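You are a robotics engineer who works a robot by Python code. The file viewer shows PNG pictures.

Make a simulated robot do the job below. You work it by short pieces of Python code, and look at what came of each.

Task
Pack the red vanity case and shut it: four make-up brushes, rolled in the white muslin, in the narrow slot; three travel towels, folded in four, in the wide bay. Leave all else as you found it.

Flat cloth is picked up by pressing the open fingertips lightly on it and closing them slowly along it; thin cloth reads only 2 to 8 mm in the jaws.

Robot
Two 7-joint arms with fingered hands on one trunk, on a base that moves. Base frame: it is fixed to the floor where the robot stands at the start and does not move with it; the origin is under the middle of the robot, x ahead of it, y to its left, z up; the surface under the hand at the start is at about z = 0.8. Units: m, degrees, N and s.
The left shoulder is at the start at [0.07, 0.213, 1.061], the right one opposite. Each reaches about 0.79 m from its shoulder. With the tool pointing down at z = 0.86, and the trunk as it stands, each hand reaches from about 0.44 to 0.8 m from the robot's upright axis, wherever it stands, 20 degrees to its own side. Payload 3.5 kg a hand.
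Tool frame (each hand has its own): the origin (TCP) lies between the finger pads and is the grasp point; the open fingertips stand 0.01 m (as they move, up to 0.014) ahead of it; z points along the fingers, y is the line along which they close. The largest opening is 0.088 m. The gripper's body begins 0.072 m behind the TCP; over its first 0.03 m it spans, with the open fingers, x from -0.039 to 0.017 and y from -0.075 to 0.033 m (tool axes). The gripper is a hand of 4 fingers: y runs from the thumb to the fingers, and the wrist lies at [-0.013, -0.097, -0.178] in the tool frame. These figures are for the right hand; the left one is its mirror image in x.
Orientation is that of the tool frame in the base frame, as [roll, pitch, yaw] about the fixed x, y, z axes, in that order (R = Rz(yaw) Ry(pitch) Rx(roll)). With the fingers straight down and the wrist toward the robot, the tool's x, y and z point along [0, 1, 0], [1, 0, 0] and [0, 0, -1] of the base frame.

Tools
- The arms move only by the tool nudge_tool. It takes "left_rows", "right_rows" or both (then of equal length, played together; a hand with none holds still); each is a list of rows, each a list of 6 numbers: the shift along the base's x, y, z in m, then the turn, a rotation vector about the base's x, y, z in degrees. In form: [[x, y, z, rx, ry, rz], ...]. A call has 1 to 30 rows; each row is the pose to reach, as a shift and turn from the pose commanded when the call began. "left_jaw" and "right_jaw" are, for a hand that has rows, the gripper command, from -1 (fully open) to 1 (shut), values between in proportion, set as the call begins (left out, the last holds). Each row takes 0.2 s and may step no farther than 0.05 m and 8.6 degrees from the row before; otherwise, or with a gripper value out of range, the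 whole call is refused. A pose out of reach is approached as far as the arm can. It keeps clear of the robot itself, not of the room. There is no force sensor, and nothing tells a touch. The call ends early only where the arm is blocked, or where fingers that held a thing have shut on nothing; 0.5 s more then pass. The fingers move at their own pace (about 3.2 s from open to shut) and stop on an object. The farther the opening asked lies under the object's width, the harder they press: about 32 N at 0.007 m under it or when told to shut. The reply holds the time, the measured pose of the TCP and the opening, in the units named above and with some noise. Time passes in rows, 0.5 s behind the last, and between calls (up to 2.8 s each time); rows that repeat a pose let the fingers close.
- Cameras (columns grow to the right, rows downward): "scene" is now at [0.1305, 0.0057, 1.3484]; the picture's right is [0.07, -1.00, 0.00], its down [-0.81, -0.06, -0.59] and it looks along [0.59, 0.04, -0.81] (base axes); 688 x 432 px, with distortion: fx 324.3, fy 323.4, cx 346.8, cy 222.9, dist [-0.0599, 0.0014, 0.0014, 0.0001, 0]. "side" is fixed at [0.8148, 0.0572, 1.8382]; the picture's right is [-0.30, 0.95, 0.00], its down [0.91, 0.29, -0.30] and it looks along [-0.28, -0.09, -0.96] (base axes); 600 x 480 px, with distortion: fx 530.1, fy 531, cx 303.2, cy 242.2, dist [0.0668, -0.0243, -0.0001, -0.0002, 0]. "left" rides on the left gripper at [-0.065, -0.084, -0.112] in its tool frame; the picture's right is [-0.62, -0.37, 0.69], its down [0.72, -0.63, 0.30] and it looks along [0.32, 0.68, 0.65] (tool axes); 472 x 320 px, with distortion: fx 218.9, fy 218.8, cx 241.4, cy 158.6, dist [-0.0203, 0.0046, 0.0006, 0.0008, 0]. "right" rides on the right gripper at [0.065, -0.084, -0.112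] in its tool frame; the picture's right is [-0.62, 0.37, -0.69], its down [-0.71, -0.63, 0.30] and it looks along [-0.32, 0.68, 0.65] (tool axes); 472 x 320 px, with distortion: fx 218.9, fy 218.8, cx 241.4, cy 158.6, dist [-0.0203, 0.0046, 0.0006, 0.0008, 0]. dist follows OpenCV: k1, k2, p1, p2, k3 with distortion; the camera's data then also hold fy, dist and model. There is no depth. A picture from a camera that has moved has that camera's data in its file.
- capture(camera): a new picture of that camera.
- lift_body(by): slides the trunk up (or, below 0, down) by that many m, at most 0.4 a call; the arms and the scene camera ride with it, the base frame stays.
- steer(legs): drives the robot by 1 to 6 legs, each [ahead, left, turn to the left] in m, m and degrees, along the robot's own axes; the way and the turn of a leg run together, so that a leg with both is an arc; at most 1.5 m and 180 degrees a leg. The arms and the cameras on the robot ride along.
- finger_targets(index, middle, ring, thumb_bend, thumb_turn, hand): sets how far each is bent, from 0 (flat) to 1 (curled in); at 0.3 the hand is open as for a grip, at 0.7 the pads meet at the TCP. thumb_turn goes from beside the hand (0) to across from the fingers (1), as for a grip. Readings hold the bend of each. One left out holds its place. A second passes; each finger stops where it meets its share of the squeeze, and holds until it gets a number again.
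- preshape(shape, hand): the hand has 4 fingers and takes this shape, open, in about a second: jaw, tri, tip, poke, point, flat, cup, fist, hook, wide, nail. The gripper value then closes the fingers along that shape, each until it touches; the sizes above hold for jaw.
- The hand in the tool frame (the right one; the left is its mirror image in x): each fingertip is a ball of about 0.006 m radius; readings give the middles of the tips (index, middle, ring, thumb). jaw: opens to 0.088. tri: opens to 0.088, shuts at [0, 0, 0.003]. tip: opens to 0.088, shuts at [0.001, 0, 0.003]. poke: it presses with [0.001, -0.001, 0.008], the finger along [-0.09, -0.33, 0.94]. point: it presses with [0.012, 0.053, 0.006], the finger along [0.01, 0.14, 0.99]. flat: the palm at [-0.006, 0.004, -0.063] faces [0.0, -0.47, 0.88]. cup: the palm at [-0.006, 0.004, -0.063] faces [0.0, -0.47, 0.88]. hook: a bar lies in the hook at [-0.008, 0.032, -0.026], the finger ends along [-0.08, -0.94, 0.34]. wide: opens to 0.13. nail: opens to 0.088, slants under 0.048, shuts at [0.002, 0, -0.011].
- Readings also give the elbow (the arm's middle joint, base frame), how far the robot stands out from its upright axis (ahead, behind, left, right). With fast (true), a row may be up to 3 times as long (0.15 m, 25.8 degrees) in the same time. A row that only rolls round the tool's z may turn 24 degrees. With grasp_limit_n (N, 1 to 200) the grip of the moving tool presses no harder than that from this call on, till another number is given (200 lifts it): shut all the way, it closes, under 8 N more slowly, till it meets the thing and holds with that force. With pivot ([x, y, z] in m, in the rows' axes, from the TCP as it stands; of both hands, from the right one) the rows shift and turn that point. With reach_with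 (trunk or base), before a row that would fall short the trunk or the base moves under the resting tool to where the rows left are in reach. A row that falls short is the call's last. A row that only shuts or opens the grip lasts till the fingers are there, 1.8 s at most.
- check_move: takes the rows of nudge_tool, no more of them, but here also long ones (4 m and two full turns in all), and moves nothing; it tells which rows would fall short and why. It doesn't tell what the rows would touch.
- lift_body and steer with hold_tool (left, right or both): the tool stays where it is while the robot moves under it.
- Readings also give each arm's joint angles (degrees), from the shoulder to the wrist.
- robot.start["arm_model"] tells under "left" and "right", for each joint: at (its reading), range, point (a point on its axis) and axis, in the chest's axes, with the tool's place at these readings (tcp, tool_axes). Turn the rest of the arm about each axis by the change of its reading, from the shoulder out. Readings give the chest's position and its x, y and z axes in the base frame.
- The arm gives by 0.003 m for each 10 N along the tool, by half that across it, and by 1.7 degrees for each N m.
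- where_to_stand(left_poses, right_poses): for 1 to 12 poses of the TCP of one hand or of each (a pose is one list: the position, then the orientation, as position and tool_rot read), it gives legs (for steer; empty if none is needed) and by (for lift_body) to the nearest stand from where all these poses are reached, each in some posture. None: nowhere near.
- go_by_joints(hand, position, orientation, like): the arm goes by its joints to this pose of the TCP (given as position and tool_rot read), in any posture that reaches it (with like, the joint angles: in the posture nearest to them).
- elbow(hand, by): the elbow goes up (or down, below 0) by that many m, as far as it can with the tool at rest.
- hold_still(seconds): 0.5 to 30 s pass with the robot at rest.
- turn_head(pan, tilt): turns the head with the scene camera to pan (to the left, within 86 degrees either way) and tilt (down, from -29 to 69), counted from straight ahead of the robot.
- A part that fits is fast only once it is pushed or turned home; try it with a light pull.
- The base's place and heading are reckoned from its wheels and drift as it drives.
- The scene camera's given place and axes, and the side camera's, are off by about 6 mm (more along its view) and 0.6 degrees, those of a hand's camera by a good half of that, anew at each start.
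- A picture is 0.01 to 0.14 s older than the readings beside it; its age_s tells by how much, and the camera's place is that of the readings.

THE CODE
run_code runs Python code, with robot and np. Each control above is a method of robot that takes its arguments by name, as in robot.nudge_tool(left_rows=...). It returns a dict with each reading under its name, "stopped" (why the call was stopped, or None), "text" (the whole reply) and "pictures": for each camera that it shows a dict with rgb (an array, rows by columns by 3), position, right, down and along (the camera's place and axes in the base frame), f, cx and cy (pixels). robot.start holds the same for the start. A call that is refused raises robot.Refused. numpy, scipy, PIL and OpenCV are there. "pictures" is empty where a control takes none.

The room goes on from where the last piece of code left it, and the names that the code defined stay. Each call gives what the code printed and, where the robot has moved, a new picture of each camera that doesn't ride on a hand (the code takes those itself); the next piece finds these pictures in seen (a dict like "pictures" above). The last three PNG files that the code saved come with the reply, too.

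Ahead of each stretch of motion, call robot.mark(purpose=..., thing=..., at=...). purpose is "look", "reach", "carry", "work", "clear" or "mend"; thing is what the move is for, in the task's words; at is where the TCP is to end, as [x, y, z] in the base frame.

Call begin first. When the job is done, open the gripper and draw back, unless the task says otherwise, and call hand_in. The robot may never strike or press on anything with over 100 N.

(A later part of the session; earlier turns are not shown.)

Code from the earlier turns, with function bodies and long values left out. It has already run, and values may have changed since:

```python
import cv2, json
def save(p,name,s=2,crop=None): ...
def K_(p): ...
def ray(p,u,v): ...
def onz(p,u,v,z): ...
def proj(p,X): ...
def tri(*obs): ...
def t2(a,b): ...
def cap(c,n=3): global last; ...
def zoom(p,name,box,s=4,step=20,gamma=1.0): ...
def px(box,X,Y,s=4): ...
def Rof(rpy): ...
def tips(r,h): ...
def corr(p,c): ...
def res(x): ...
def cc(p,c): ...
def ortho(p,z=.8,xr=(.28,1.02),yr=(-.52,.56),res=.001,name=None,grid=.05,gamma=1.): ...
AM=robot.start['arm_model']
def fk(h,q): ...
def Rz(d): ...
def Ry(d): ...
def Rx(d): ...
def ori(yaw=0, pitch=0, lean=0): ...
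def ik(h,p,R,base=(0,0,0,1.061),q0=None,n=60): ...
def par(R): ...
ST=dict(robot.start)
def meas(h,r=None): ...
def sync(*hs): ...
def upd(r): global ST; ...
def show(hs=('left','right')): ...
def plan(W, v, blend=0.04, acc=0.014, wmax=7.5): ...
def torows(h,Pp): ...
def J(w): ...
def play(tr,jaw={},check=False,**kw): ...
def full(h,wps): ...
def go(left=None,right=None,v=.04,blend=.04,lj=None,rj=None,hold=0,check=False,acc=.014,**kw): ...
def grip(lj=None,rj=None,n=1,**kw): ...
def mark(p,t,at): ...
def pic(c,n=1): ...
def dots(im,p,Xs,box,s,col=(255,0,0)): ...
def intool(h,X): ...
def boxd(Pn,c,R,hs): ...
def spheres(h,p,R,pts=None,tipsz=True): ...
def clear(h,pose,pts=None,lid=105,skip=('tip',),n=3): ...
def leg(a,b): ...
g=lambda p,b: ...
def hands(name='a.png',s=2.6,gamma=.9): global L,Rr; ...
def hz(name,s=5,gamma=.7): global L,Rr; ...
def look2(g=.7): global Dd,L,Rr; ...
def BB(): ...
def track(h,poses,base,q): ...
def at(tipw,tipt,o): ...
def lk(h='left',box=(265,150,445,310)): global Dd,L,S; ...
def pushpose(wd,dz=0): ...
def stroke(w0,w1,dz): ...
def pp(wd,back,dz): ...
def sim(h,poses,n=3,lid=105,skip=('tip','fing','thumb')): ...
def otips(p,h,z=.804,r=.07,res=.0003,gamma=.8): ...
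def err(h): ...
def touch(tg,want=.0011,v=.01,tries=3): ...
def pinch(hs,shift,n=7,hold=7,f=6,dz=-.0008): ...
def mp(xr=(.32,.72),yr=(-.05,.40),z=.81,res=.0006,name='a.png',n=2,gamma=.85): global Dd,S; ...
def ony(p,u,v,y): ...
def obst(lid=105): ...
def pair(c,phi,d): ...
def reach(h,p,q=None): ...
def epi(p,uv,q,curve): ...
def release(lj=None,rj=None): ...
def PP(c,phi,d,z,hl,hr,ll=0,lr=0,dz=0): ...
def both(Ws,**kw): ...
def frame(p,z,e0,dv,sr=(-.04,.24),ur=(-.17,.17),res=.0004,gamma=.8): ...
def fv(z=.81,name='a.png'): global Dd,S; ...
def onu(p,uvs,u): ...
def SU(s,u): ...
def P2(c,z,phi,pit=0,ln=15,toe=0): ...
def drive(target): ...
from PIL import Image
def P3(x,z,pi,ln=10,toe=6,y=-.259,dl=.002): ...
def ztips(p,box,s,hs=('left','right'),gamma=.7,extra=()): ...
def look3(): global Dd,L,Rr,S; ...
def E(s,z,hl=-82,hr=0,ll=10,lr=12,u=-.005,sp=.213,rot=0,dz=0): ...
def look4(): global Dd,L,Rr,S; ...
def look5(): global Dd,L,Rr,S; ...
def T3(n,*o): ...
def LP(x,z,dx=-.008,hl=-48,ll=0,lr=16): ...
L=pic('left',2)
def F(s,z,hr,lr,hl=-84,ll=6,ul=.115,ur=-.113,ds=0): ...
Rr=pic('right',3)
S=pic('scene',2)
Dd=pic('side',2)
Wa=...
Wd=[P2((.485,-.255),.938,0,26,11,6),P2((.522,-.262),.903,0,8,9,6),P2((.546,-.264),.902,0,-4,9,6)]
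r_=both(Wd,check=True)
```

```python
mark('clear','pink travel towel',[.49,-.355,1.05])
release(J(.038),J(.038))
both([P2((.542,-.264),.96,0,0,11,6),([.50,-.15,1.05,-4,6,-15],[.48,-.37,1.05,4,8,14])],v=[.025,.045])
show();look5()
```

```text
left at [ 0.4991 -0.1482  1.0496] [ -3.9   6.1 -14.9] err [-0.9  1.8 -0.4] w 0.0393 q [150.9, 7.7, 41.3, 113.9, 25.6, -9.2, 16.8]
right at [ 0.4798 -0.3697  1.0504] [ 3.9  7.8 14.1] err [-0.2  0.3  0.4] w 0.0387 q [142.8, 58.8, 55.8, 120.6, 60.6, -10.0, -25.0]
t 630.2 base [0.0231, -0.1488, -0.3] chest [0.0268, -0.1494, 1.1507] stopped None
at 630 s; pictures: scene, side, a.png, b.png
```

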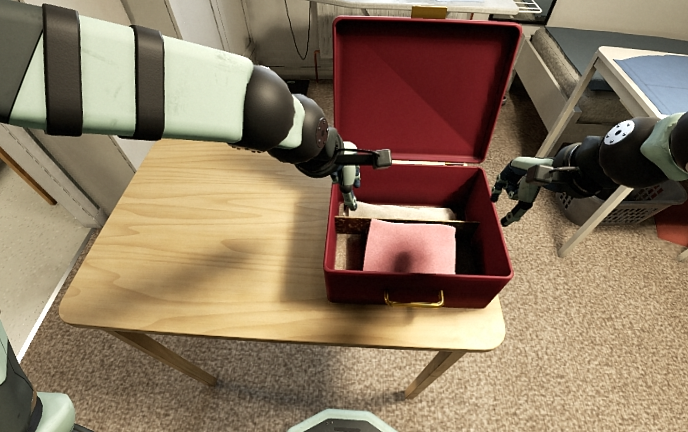

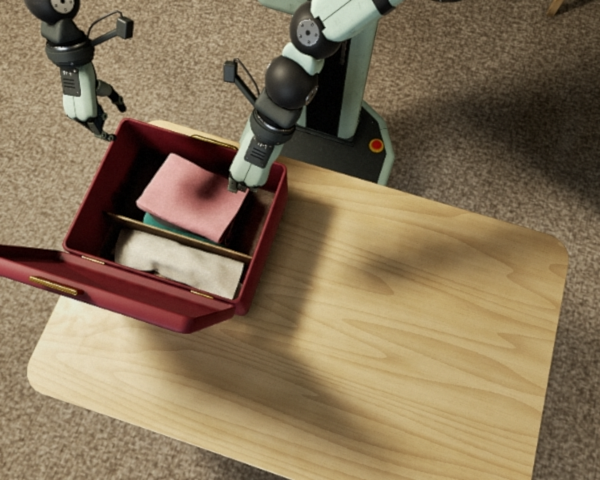

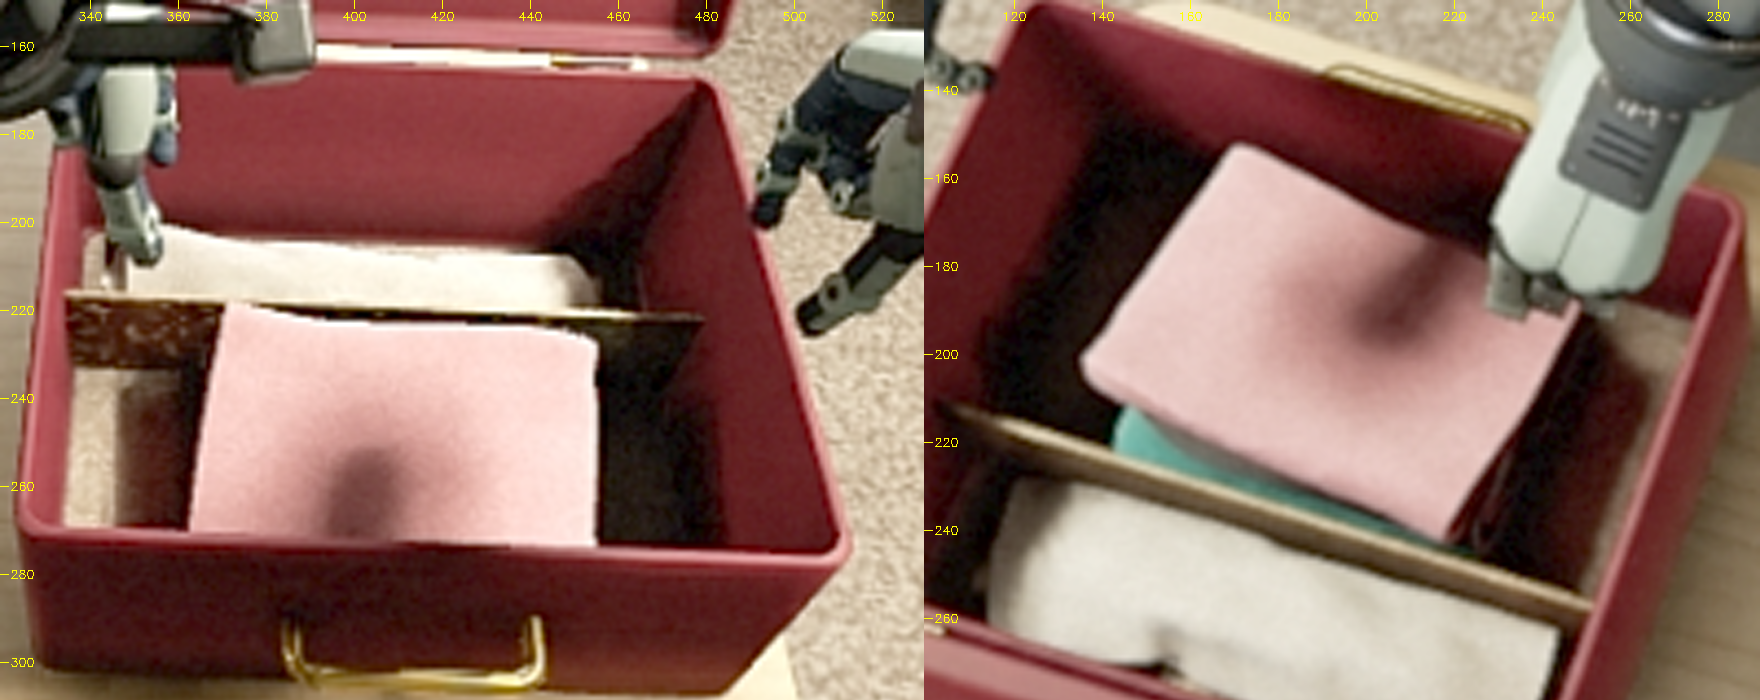

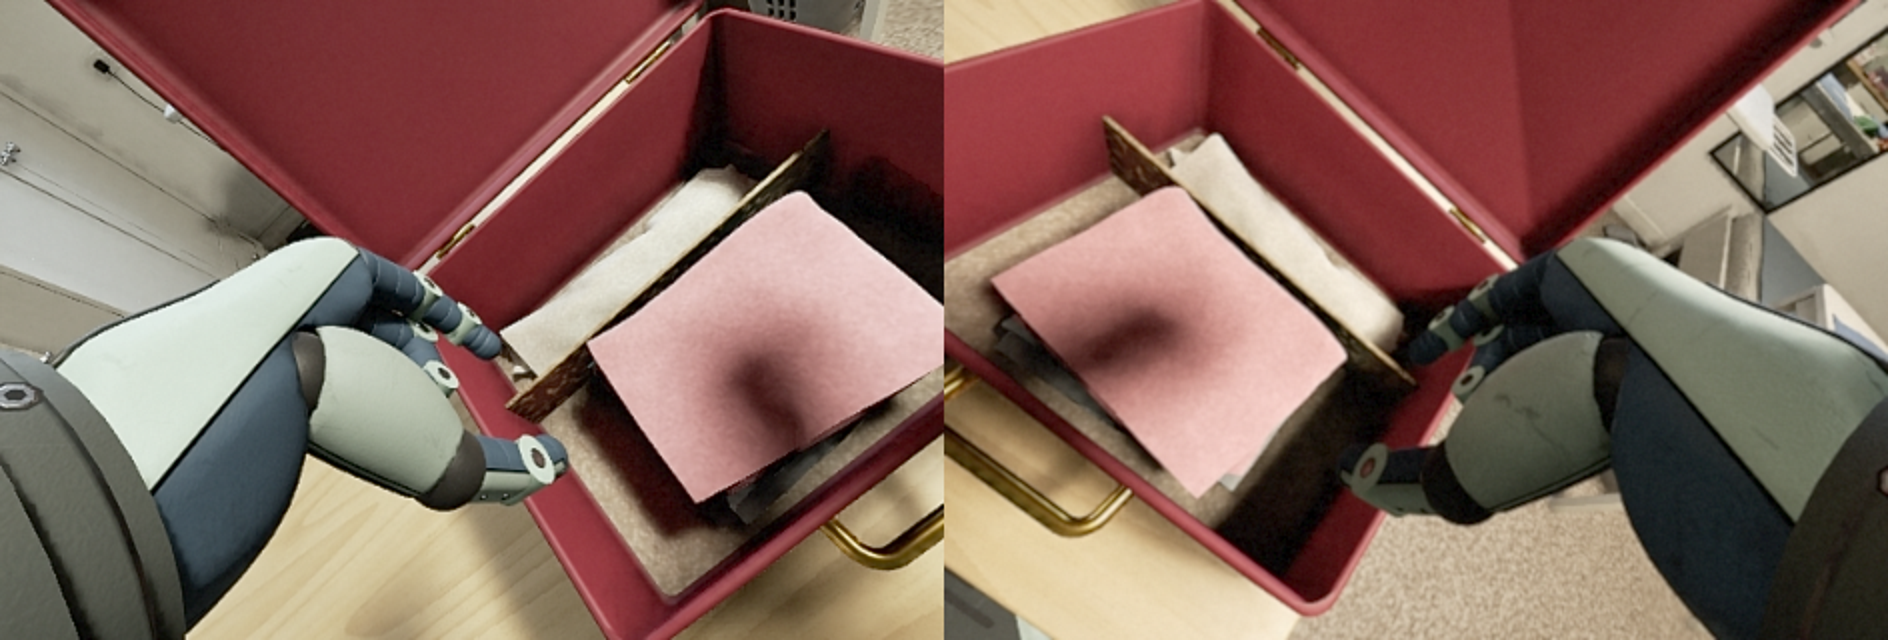

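```python
S=pic('scene',3); Dd=pic('side',3)
from PIL import Image
Image.fromarray(S['rgb'].astype('uint8')).resize((1376,864),Image.LANCZOS).save('s.png')
Image.fromarray(Dd['rgb'].astype('uint8')).resize((1200,960),Image.LANCZOS).save('d.png')
show()
```

```text
left at [ 0.4991 -0.1482  1.0496] [ -3.9   6.1 -14.9] err [-0.9  1.8 -0.4] w 0.0393 q [150.9, 7.7, 41.3, 113.9, 25.6, -9.2, 16.8]
right at [ 0.4798 -0.3697  1.0504] [ 3.9  7.8 14.1] err [-0.2  0.3  0.4] w 0.0387 q [142.8, 58.8, 55.8, 120.6, 60.6, -10.0, -25.0]
t 630.2 base [0.0231, -0.1488, -0.3] chest [0.0268, -0.1494, 1.1507] stopped None
at 630 s; pictures: s.png, d.png
```

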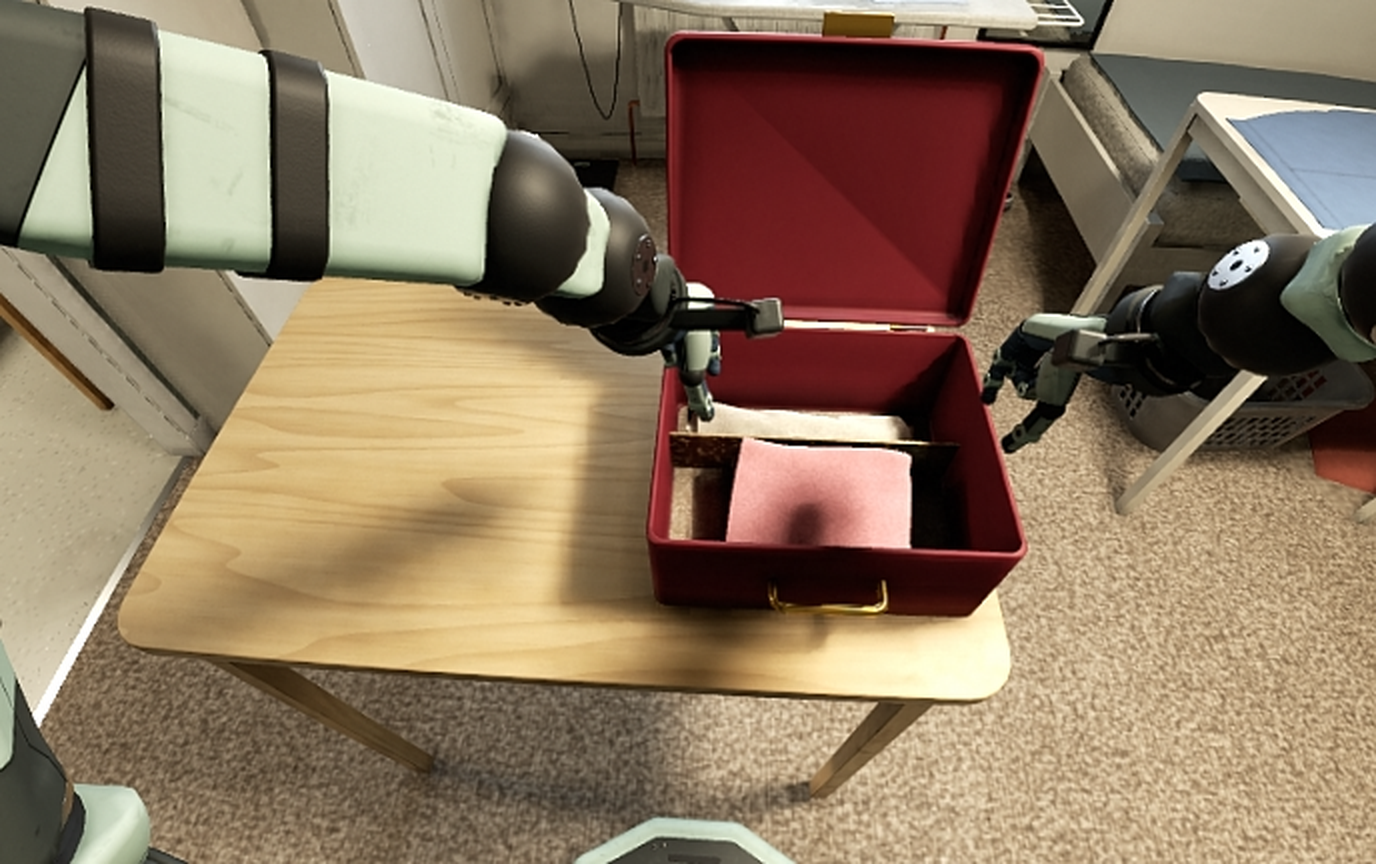

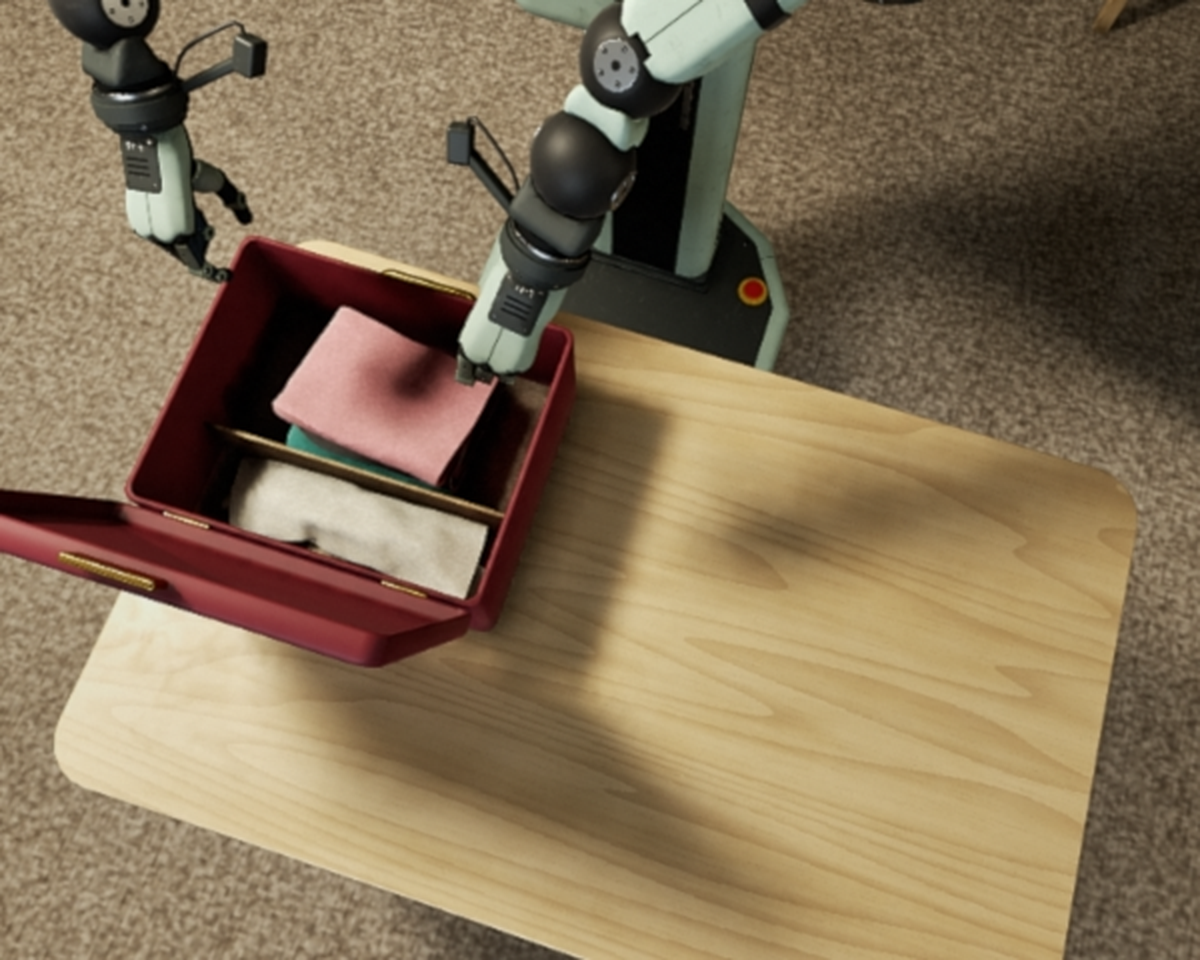

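```python
S=pic('scene',6); Dd=pic('side',6)
zoom(S,'a.png',(320,0,540,60),s=8,step=10,gamma=.7)
zoom(Dd,'b.png',(0,230,260,345),s=7,step=10,gamma=.7)
L=pic('left',3);Rr=pic('right',3)
Image.fromarray(np.concatenate([cv2.resize(L['rgb'].astype('uint8'),None,fx=2,fy=2,interpolation=cv2.INTER_CUBIC),cv2.resize(Rr['rgb'].astype('uint8'),None,fx=2,fy=2,interpolation=cv2.INTER_CUBIC)],1)).save('c.png')
```

```text
at 630 s; pictures: a.png, b.png, c.png
```

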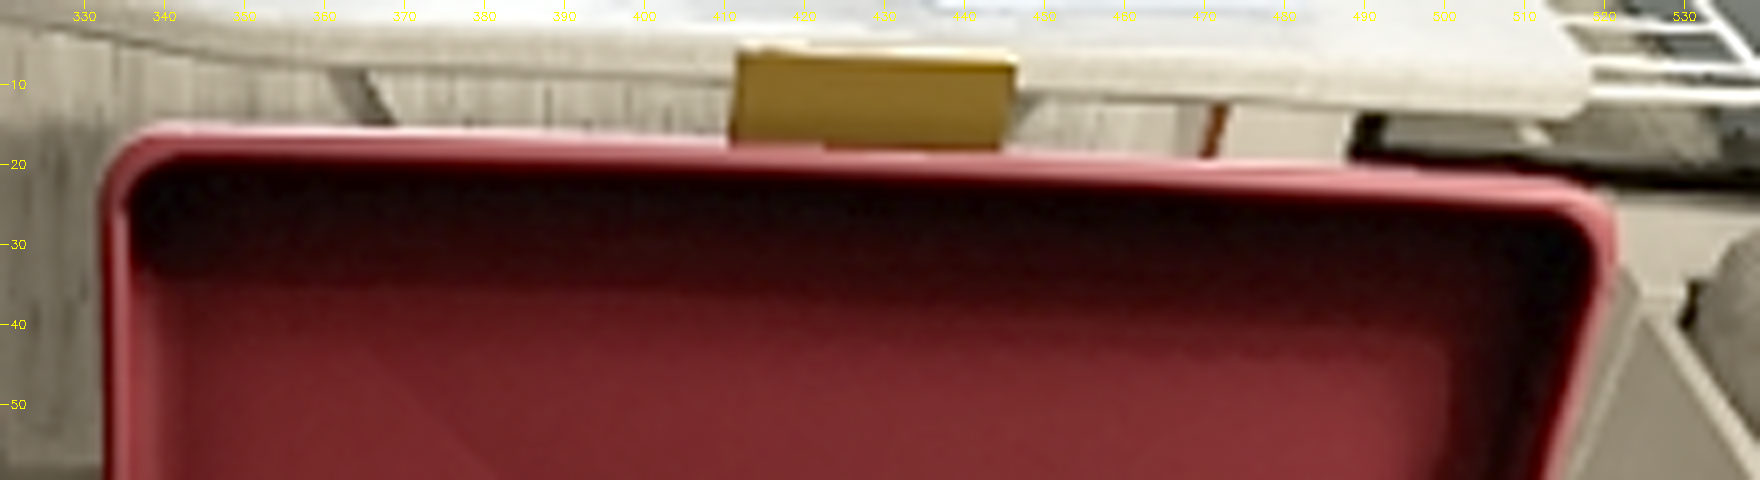

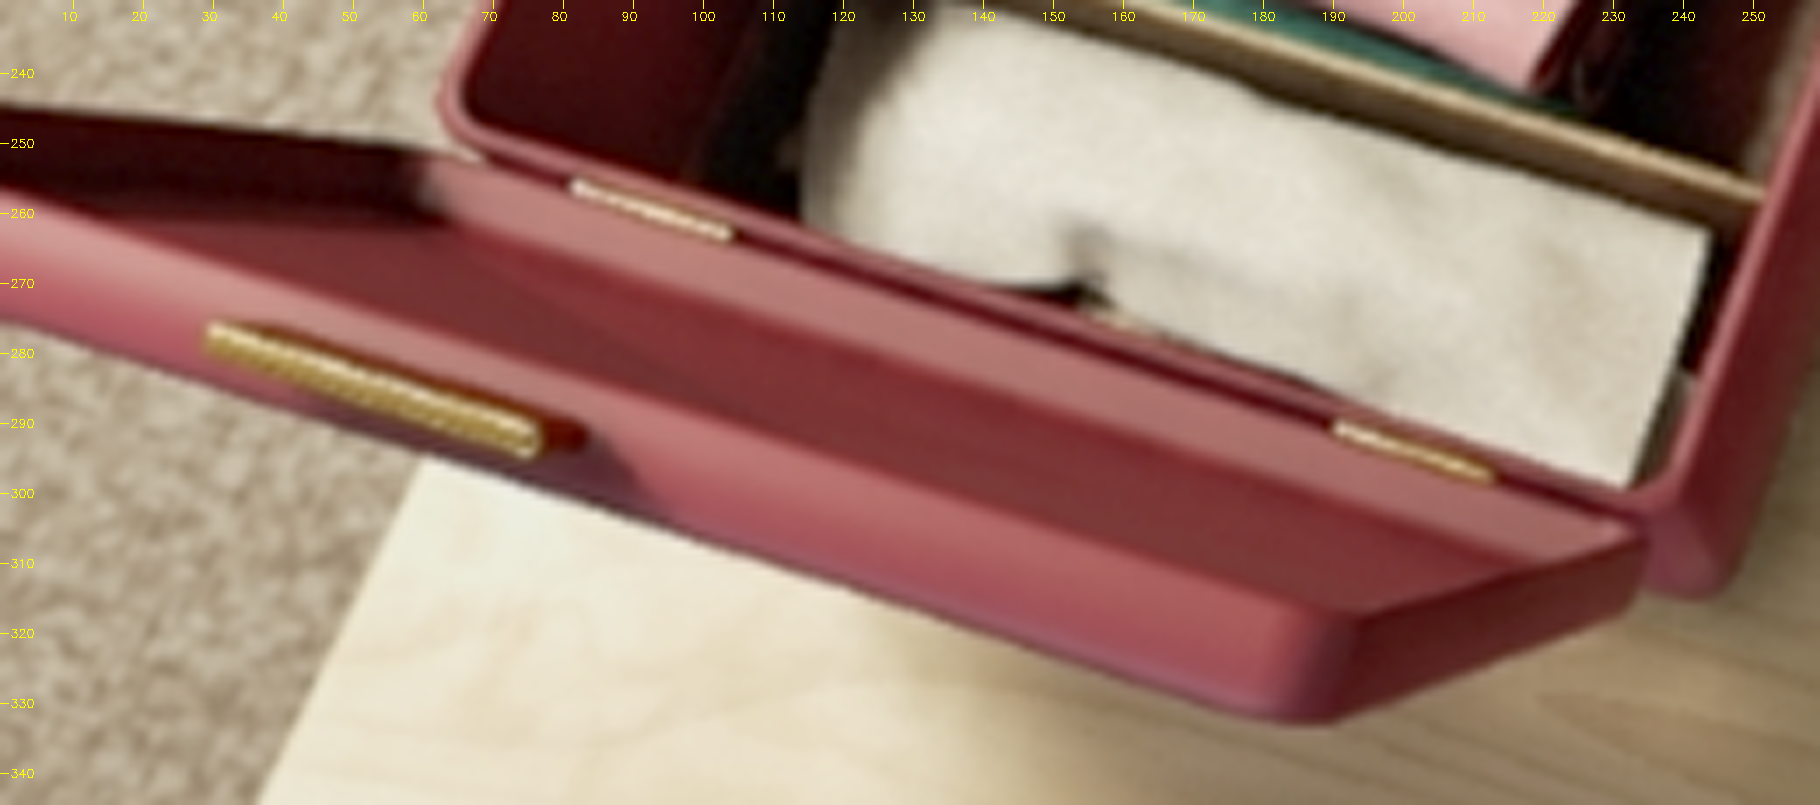

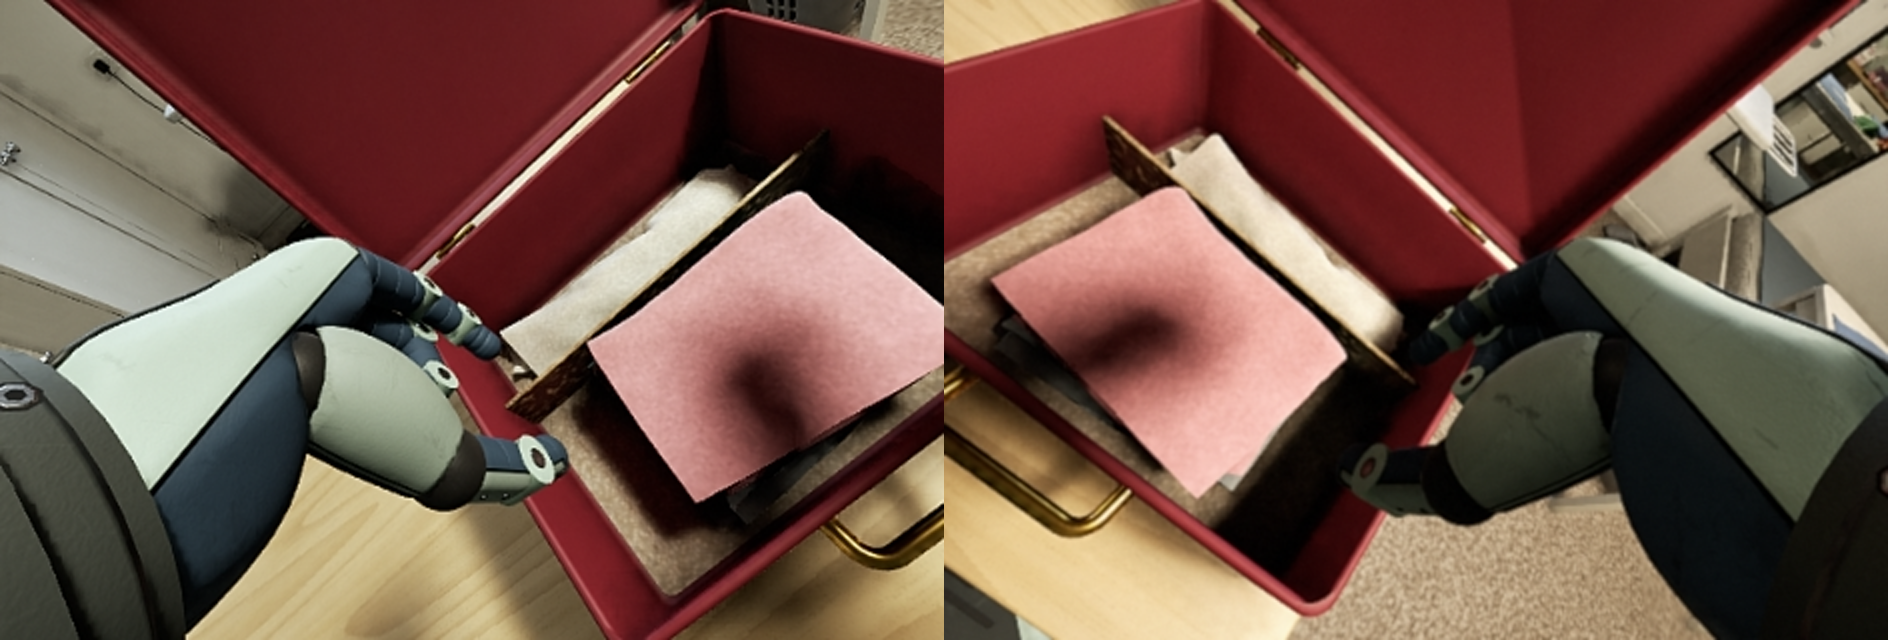

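```python
print('tab L',tri((S,411.5,6),(Dd,77,290.9)))
print('tab R',tri((S,446.5,7.3),(Dd,29.5,275.8)))
print('tab root L',tri((S,410.6,17.5),(Dd,84,290.5)))
zoom(L,'a.png',(190,0,380,150),s=7,step=10,gamma=.7)
zoom(Rr,'b.png',(120,0,310,150),s=7,step=10,gamma=.7)
zoom(S,'c.png',(330,140,520,190),s=8,step=10,gamma=.7)
```

```text
tab L (array([ 0.7651, -0.2264,  1.2264]), [0.0001, 0.0001])
tab R (array([ 0.7649, -0.2848,  1.2267]), [0.0, 0.0])
tab root L (array([ 0.761 , -0.2268,  1.2096]), [0.0003, 0.0003])
at 630 s; pictures: a.png, b.png, c.png
```

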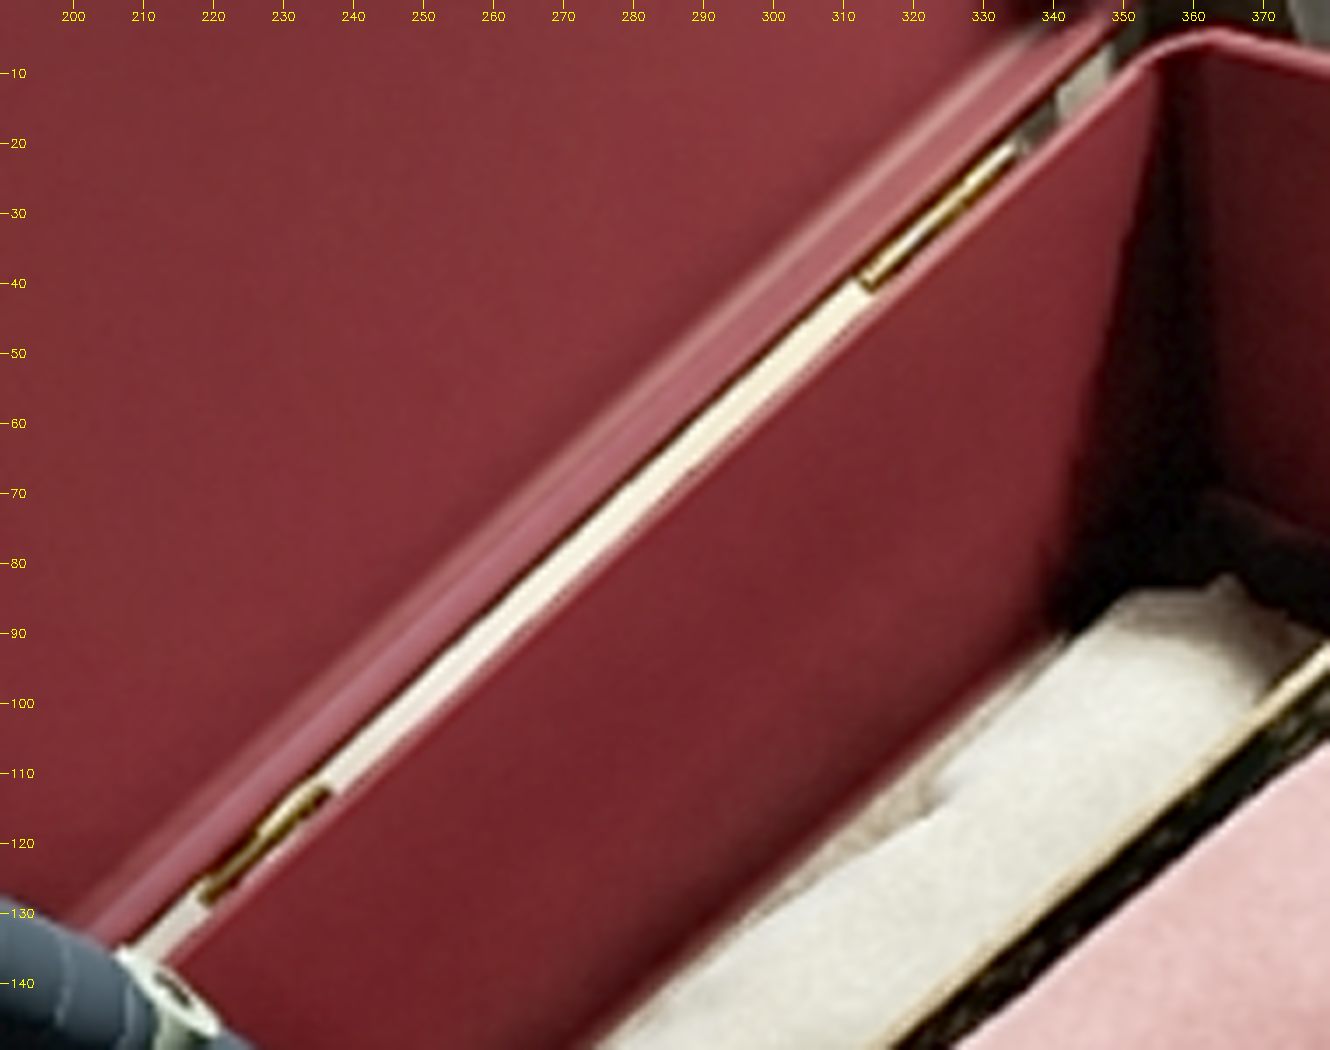

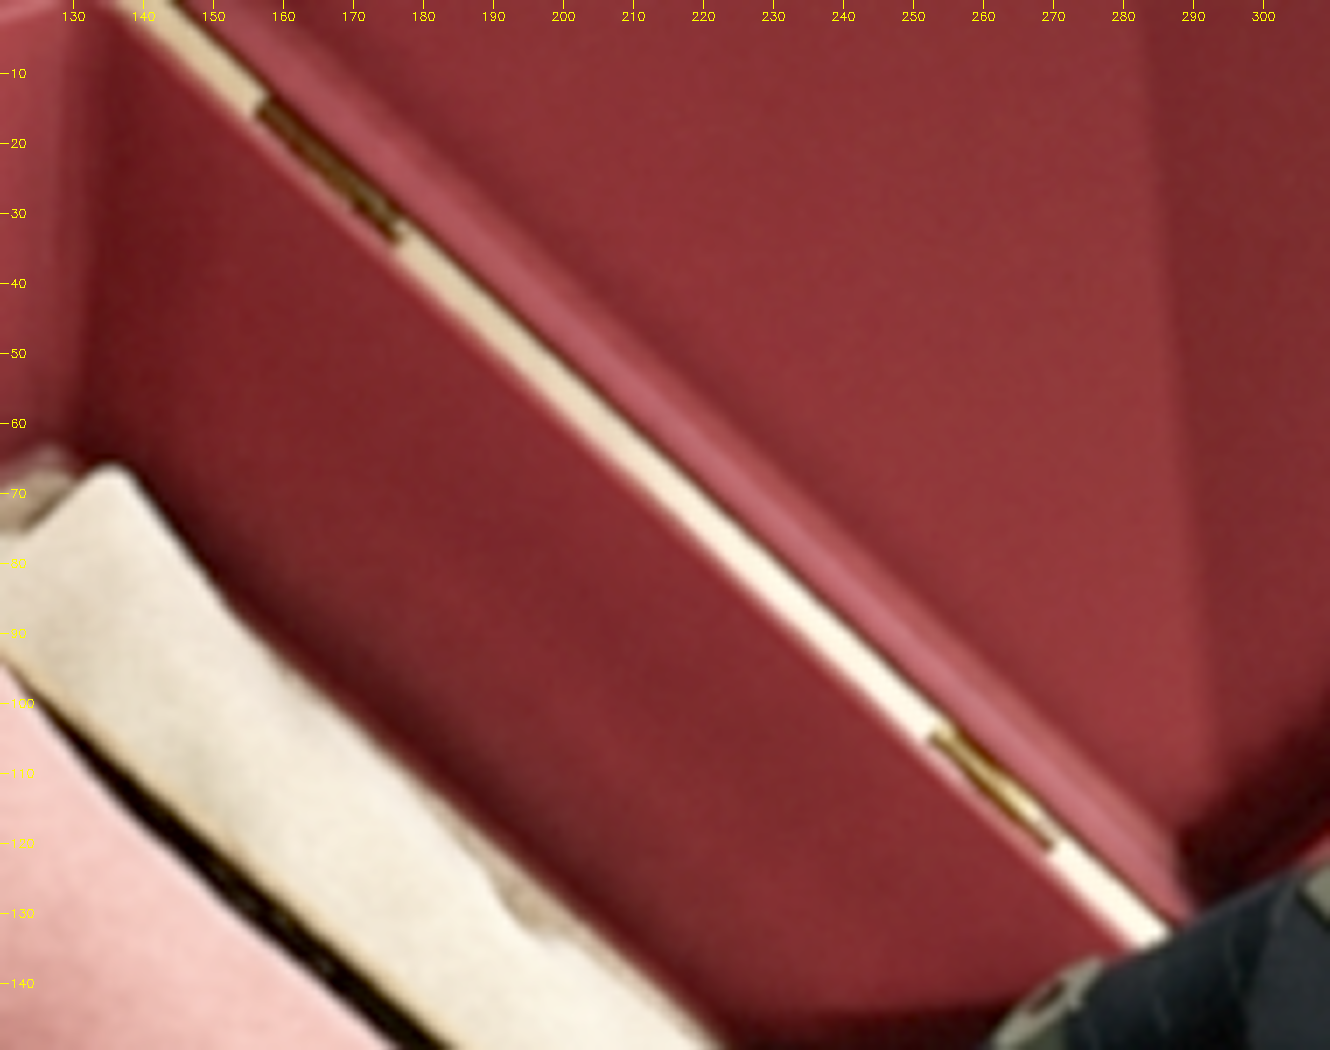

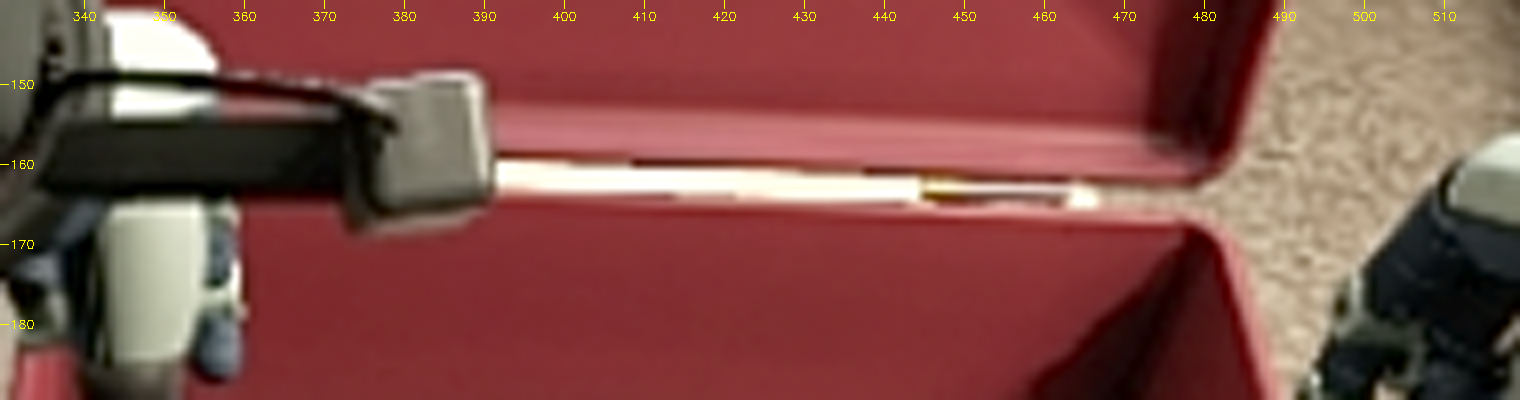

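```python
pins={'LL':((L,218.5,127.5),(Rr,157,14.2),(Dd,212.7,297.6)),
'LR':((L,236,112),(Rr,176.5,32.8),(Dd,190,290.6)),
'RL':((L,313,40),(Rr,253.3,104),(Dd,104,263.1)),
'RR':((L,335,20.5),(Rr,270.3,120),(Dd,81.3,256))}
for k,o in pins.items():
    print(k,'hand cams',tri(o[0],o[1]),'all',tri(*o))
print('RL scene+side',tri((S,444.5,163.1),(Dd,104,263.1)),'RR',tri((S,463,163.8),(Dd,81.3,256)))
print('tab back edge on z', onz(Dd,75.5,294.7,1.225),onz(Dd,29,279.5,1.225))
# lid front face: inner edge & outer edge in side cam
for z in (1.2,):
    print('rim edge',onz(Dd,100,286.8,1.207),onz(Dd,180,314,1.207),onz(Dd,0,256.5,1.207))
    print('top edge',onz(Dd,100,306.3,1.2),onz(Dd,170,329.5,1.2),onz(Dd,0,275,1.2))
print('rim edge by scene', [ (ray(S,430,18.7)[0]+ray(S,430,18.7)[1]*t).round(4) for t in [(x-ray(S,430,18.7)[0][0])/ray(S,430,18.7)[1][0] for x in (.748,.752,.756)]])
print(ST['text'])
```

```text
LL hand cams (array([ 0.6873, -0.1429,  0.9464]), [0.0016, 0.0016]) all (array([ 0.6882, -0.1405,  0.9446]), [0.0024, 0.0027, 0.0036])
LR hand cams (array([ 0.6898, -0.1799,  0.9434]), [0.0019, 0.0019]) all (array([ 0.6879, -0.1795,  0.9446]), [0.0015, 0.0026, 0.0018])
RL hand cams (array([ 0.6935, -0.341 ,  0.9421]), [0.0016, 0.0016]) all (array([ 0.6874, -0.3378,  0.9464]), [0.0008, 0.004, 0.0034])
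RR hand cams (array([ 0.6865, -0.3785,  0.9479]), [0.0019, 0.0019]) all (array([ 0.6864, -0.3775,  0.9476]), [0.0017, 0.0025, 0.002])
RL scene+side (array([ 0.6865, -0.3343,  0.9471]), [0.0003, 0.0003]) RR (array([ 0.6865, -0.375 ,  0.9477]), [0.0002, 0.0002])
tab back edge on z [ 0.7695968  -0.22658244  1.225     ] [ 0.76895696 -0.28430822  1.225     ]
rim edge [ 0.75109812 -0.21171464  1.207     ] [ 0.7532355  -0.10933715  1.207     ] [ 0.75217916 -0.33935188  1.207     ]
top edge [ 0.77220033 -0.20494641  1.2       ] [ 0.77322491 -0.11560511  1.2       ] [ 0.77236038 -0.33313655  1.2       ]
rim edge by scene [array([ 0.748 , -0.2577,  1.2139]), array([ 0.752 , -0.2584,  1.2124]), array([ 0.756 , -0.2592,  1.2109])]
time_s: 630.2
left_position: [0.4991, -0.1482, 1.0496]
left_tool_rot: [-173.7, 14.8, 87.7]
left_gripper_width: 0.0393
left_shape: tip
left_bend: [0.52, 0.93, 0.95, 0.52, 1.0]
left_fingertips: [[0.0, 0.0252, 0.0035], [0.0071, -0.0031, -0.0405], [0.021, -0.0056, -0.0468], [-0.0002, -0.0262, 0.0031]]
left_joint angles: [150.9, 7.7, 41.3, 113.9, 25.6, -9.2, 16.8]
left_elbow: [0.258, 0.0852, 1.3981]
right_position: [0.4798, -0.3697, 1.0504]
right_tool_rot: [-172.0, -14.0, 92.0]
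right_gripper_width: 0.0387
right_shape: tip
right_bend: [0.52, 0.93, 0.95, 0.53, 1.0]
right_fingertips: [[0.0, 0.0255, 0.0024], [-0.0072, -0.0027, -0.0399], [-0.0211, -0.0054, -0.046], [-0.0006, -0.0262, 0.0028]]
right_joint angles: [142.8, 58.8, 55.8, 120.6, 60.6, -10.0, -25.0]
right_elbow: [0.21, -0.6019, 1.279]
left joints allow a turn about the tool's z of: [260.0, -60.0]
right joints allow a turn about the tool's z of: [130.0, -230.0]
trunk travel left (down, up): [-0.713, 0.127]
robot x, y, heading: [0.0231, -0.1488, -0.3]
stands out: [0.52, 0.26, 0.3, 0.53]
chest position: [0.0268, -0.1494, 1.1507]
chest axes: [[1.0, -0.0034, -0.0025], [0.0034, 1.0, 0.0009], [0.0025, -0.001, 1.0]]
head pan, tilt: [3.9, 53.8]
at 630 s; pictures: none, as the robot has not moved
```

```python
HX,HZ=.687,.946
def lidpt(th,r,n,y):
    t=np.radians(th);return np.array([HX-r*np.cos(t)+n*np.sin(t),y,HZ+r*np.sin(t)+n*np.cos(t)])
print(lidpt(104,.291,.008,-.257),lidpt(104,.271,0,0),lidpt(0,.283,.0105,0))
print(AM['right']['range'],AM['left']['range'])
b0=BB()
for h in ('right','left'):
  sg=1 if h=='right' else -1
  for bx,cz in ((.023,1.15),(.023,1.25),(.06,1.2),(-.05,1.15)):
    for al in (0,20,35,50):
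        row=[]
        for th in (104,80,50,25,0):
            ok=[]
            for d in (0,-10,10,-20,20,-30,30,-40,40):
                p=lidpt(th,.283,.0105,-.257)
                best=9
                for q0 in (ST[h+'_joint angles'],None):
                    q,e,pts=ik(h,p,ori(0,th-90+d,sg*al),(bx,b0[1],b0[2],cz),q0,n=60)
                    best=min(best,e)
                    if best<1e-3: break
                if best<1e-3: ok.append(d);break
            row.append(ok[0] if ok else None)
        print(h,bx,cz,al,row)
```

```text
[ 0.76516164 -0.257       1.22642068] [0.75256083 0.         1.20895014] [0.404  0.     0.9565]
[[-66.0, 170.0], [-23.0, 147.0], [-147.0, 147.0], [2.0, 144.0], [-84.0, 84.0], [-115.0, 115.0], [-172.0, 172.0]] [[-66.0, 170.0], [-23.0, 147.0], [-147.0, 147.0], [2.0, 144.0], [-84.0, 84.0], [-115.0, 115.0], [-172.0, 172.0]]
right 0.023 1.15 0 [-30, 0, 0, None, -30]
right 0.023 1.15 20 [-30, 0, 0, -30, 0]
right 0.023 1.15 35 [-30, 0, 0, -20, 0]
right 0.023 1.15 50 [-20, 0, 0, -10, 0]
right 0.023 1.25 0 [-20, 0, 0, None, None]
right 0.023 1.25 20 [-20, 0, 0, 0, 0]
right 0.023 1.25 35 [-20, 0, 0, 0, 0]
right 0.023 1.25 50 [-10, 0, 0, 0, 0]
right 0.06 1.2 0 [-20, 0, 20, None, -10]
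right 0.06 1.2 20 [-10, 0, 20, -30, 0]
right 0.06 1.2 35 [-10, 0, 20, -20, 0]
right 0.06 1.2 50 [0, 0, 0, -10, 0]
right -0.05 1.15 0 [None, 0, 0, 0, 40]
right -0.05 1.15 20 [None, 0, 0, 0, 0]
right -0.05 1.15 35 [None, 0, 0, 0, 0]
right -0.05 1.15 50 [None, 0, 0, 0, 0]
left 0.023 1.15 0 [None, -10, 0, None, None]
left 0.023 1.15 20 [None, 0, 0, 30, None]
left 0.023 1.15 35 [-40, 0, 0, 0, 0]
left 0.023 1.15 50 [-40, 0, 0, 0, 0]
left 0.023 1.25 0 [None, -10, 10, None, None]
left 0.023 1.25 20 [-40, 0, 0, None, None]
left 0.023 1.25 35 [-30, 0, 0, 10, 0]
left 0.023 1.25 50 [-30, 0, 0, 0, 0]
left 0.06 1.2 0 [-40, -10, 10, None, None]
left 0.06 1.2 20 [-30, 0, 0, None, -40]
left 0.06 1.2 35 [-20, 0, 0, 10, 0]
left 0.06 1.2 50 [-10, 0, 0, 0, 0]
left -0.05 1.15 0 [None, -20, 0, 40, None]
left -0.05 1.15 20 [None, -10, 0, -10, 30]
left -0.05 1.15 35 [None, 0, 0, 0, -10]
left -0.05 1.15 50 [None, 0, 0, 0, 0]
at 630 s; pictures: none, as the robot has not moved
```

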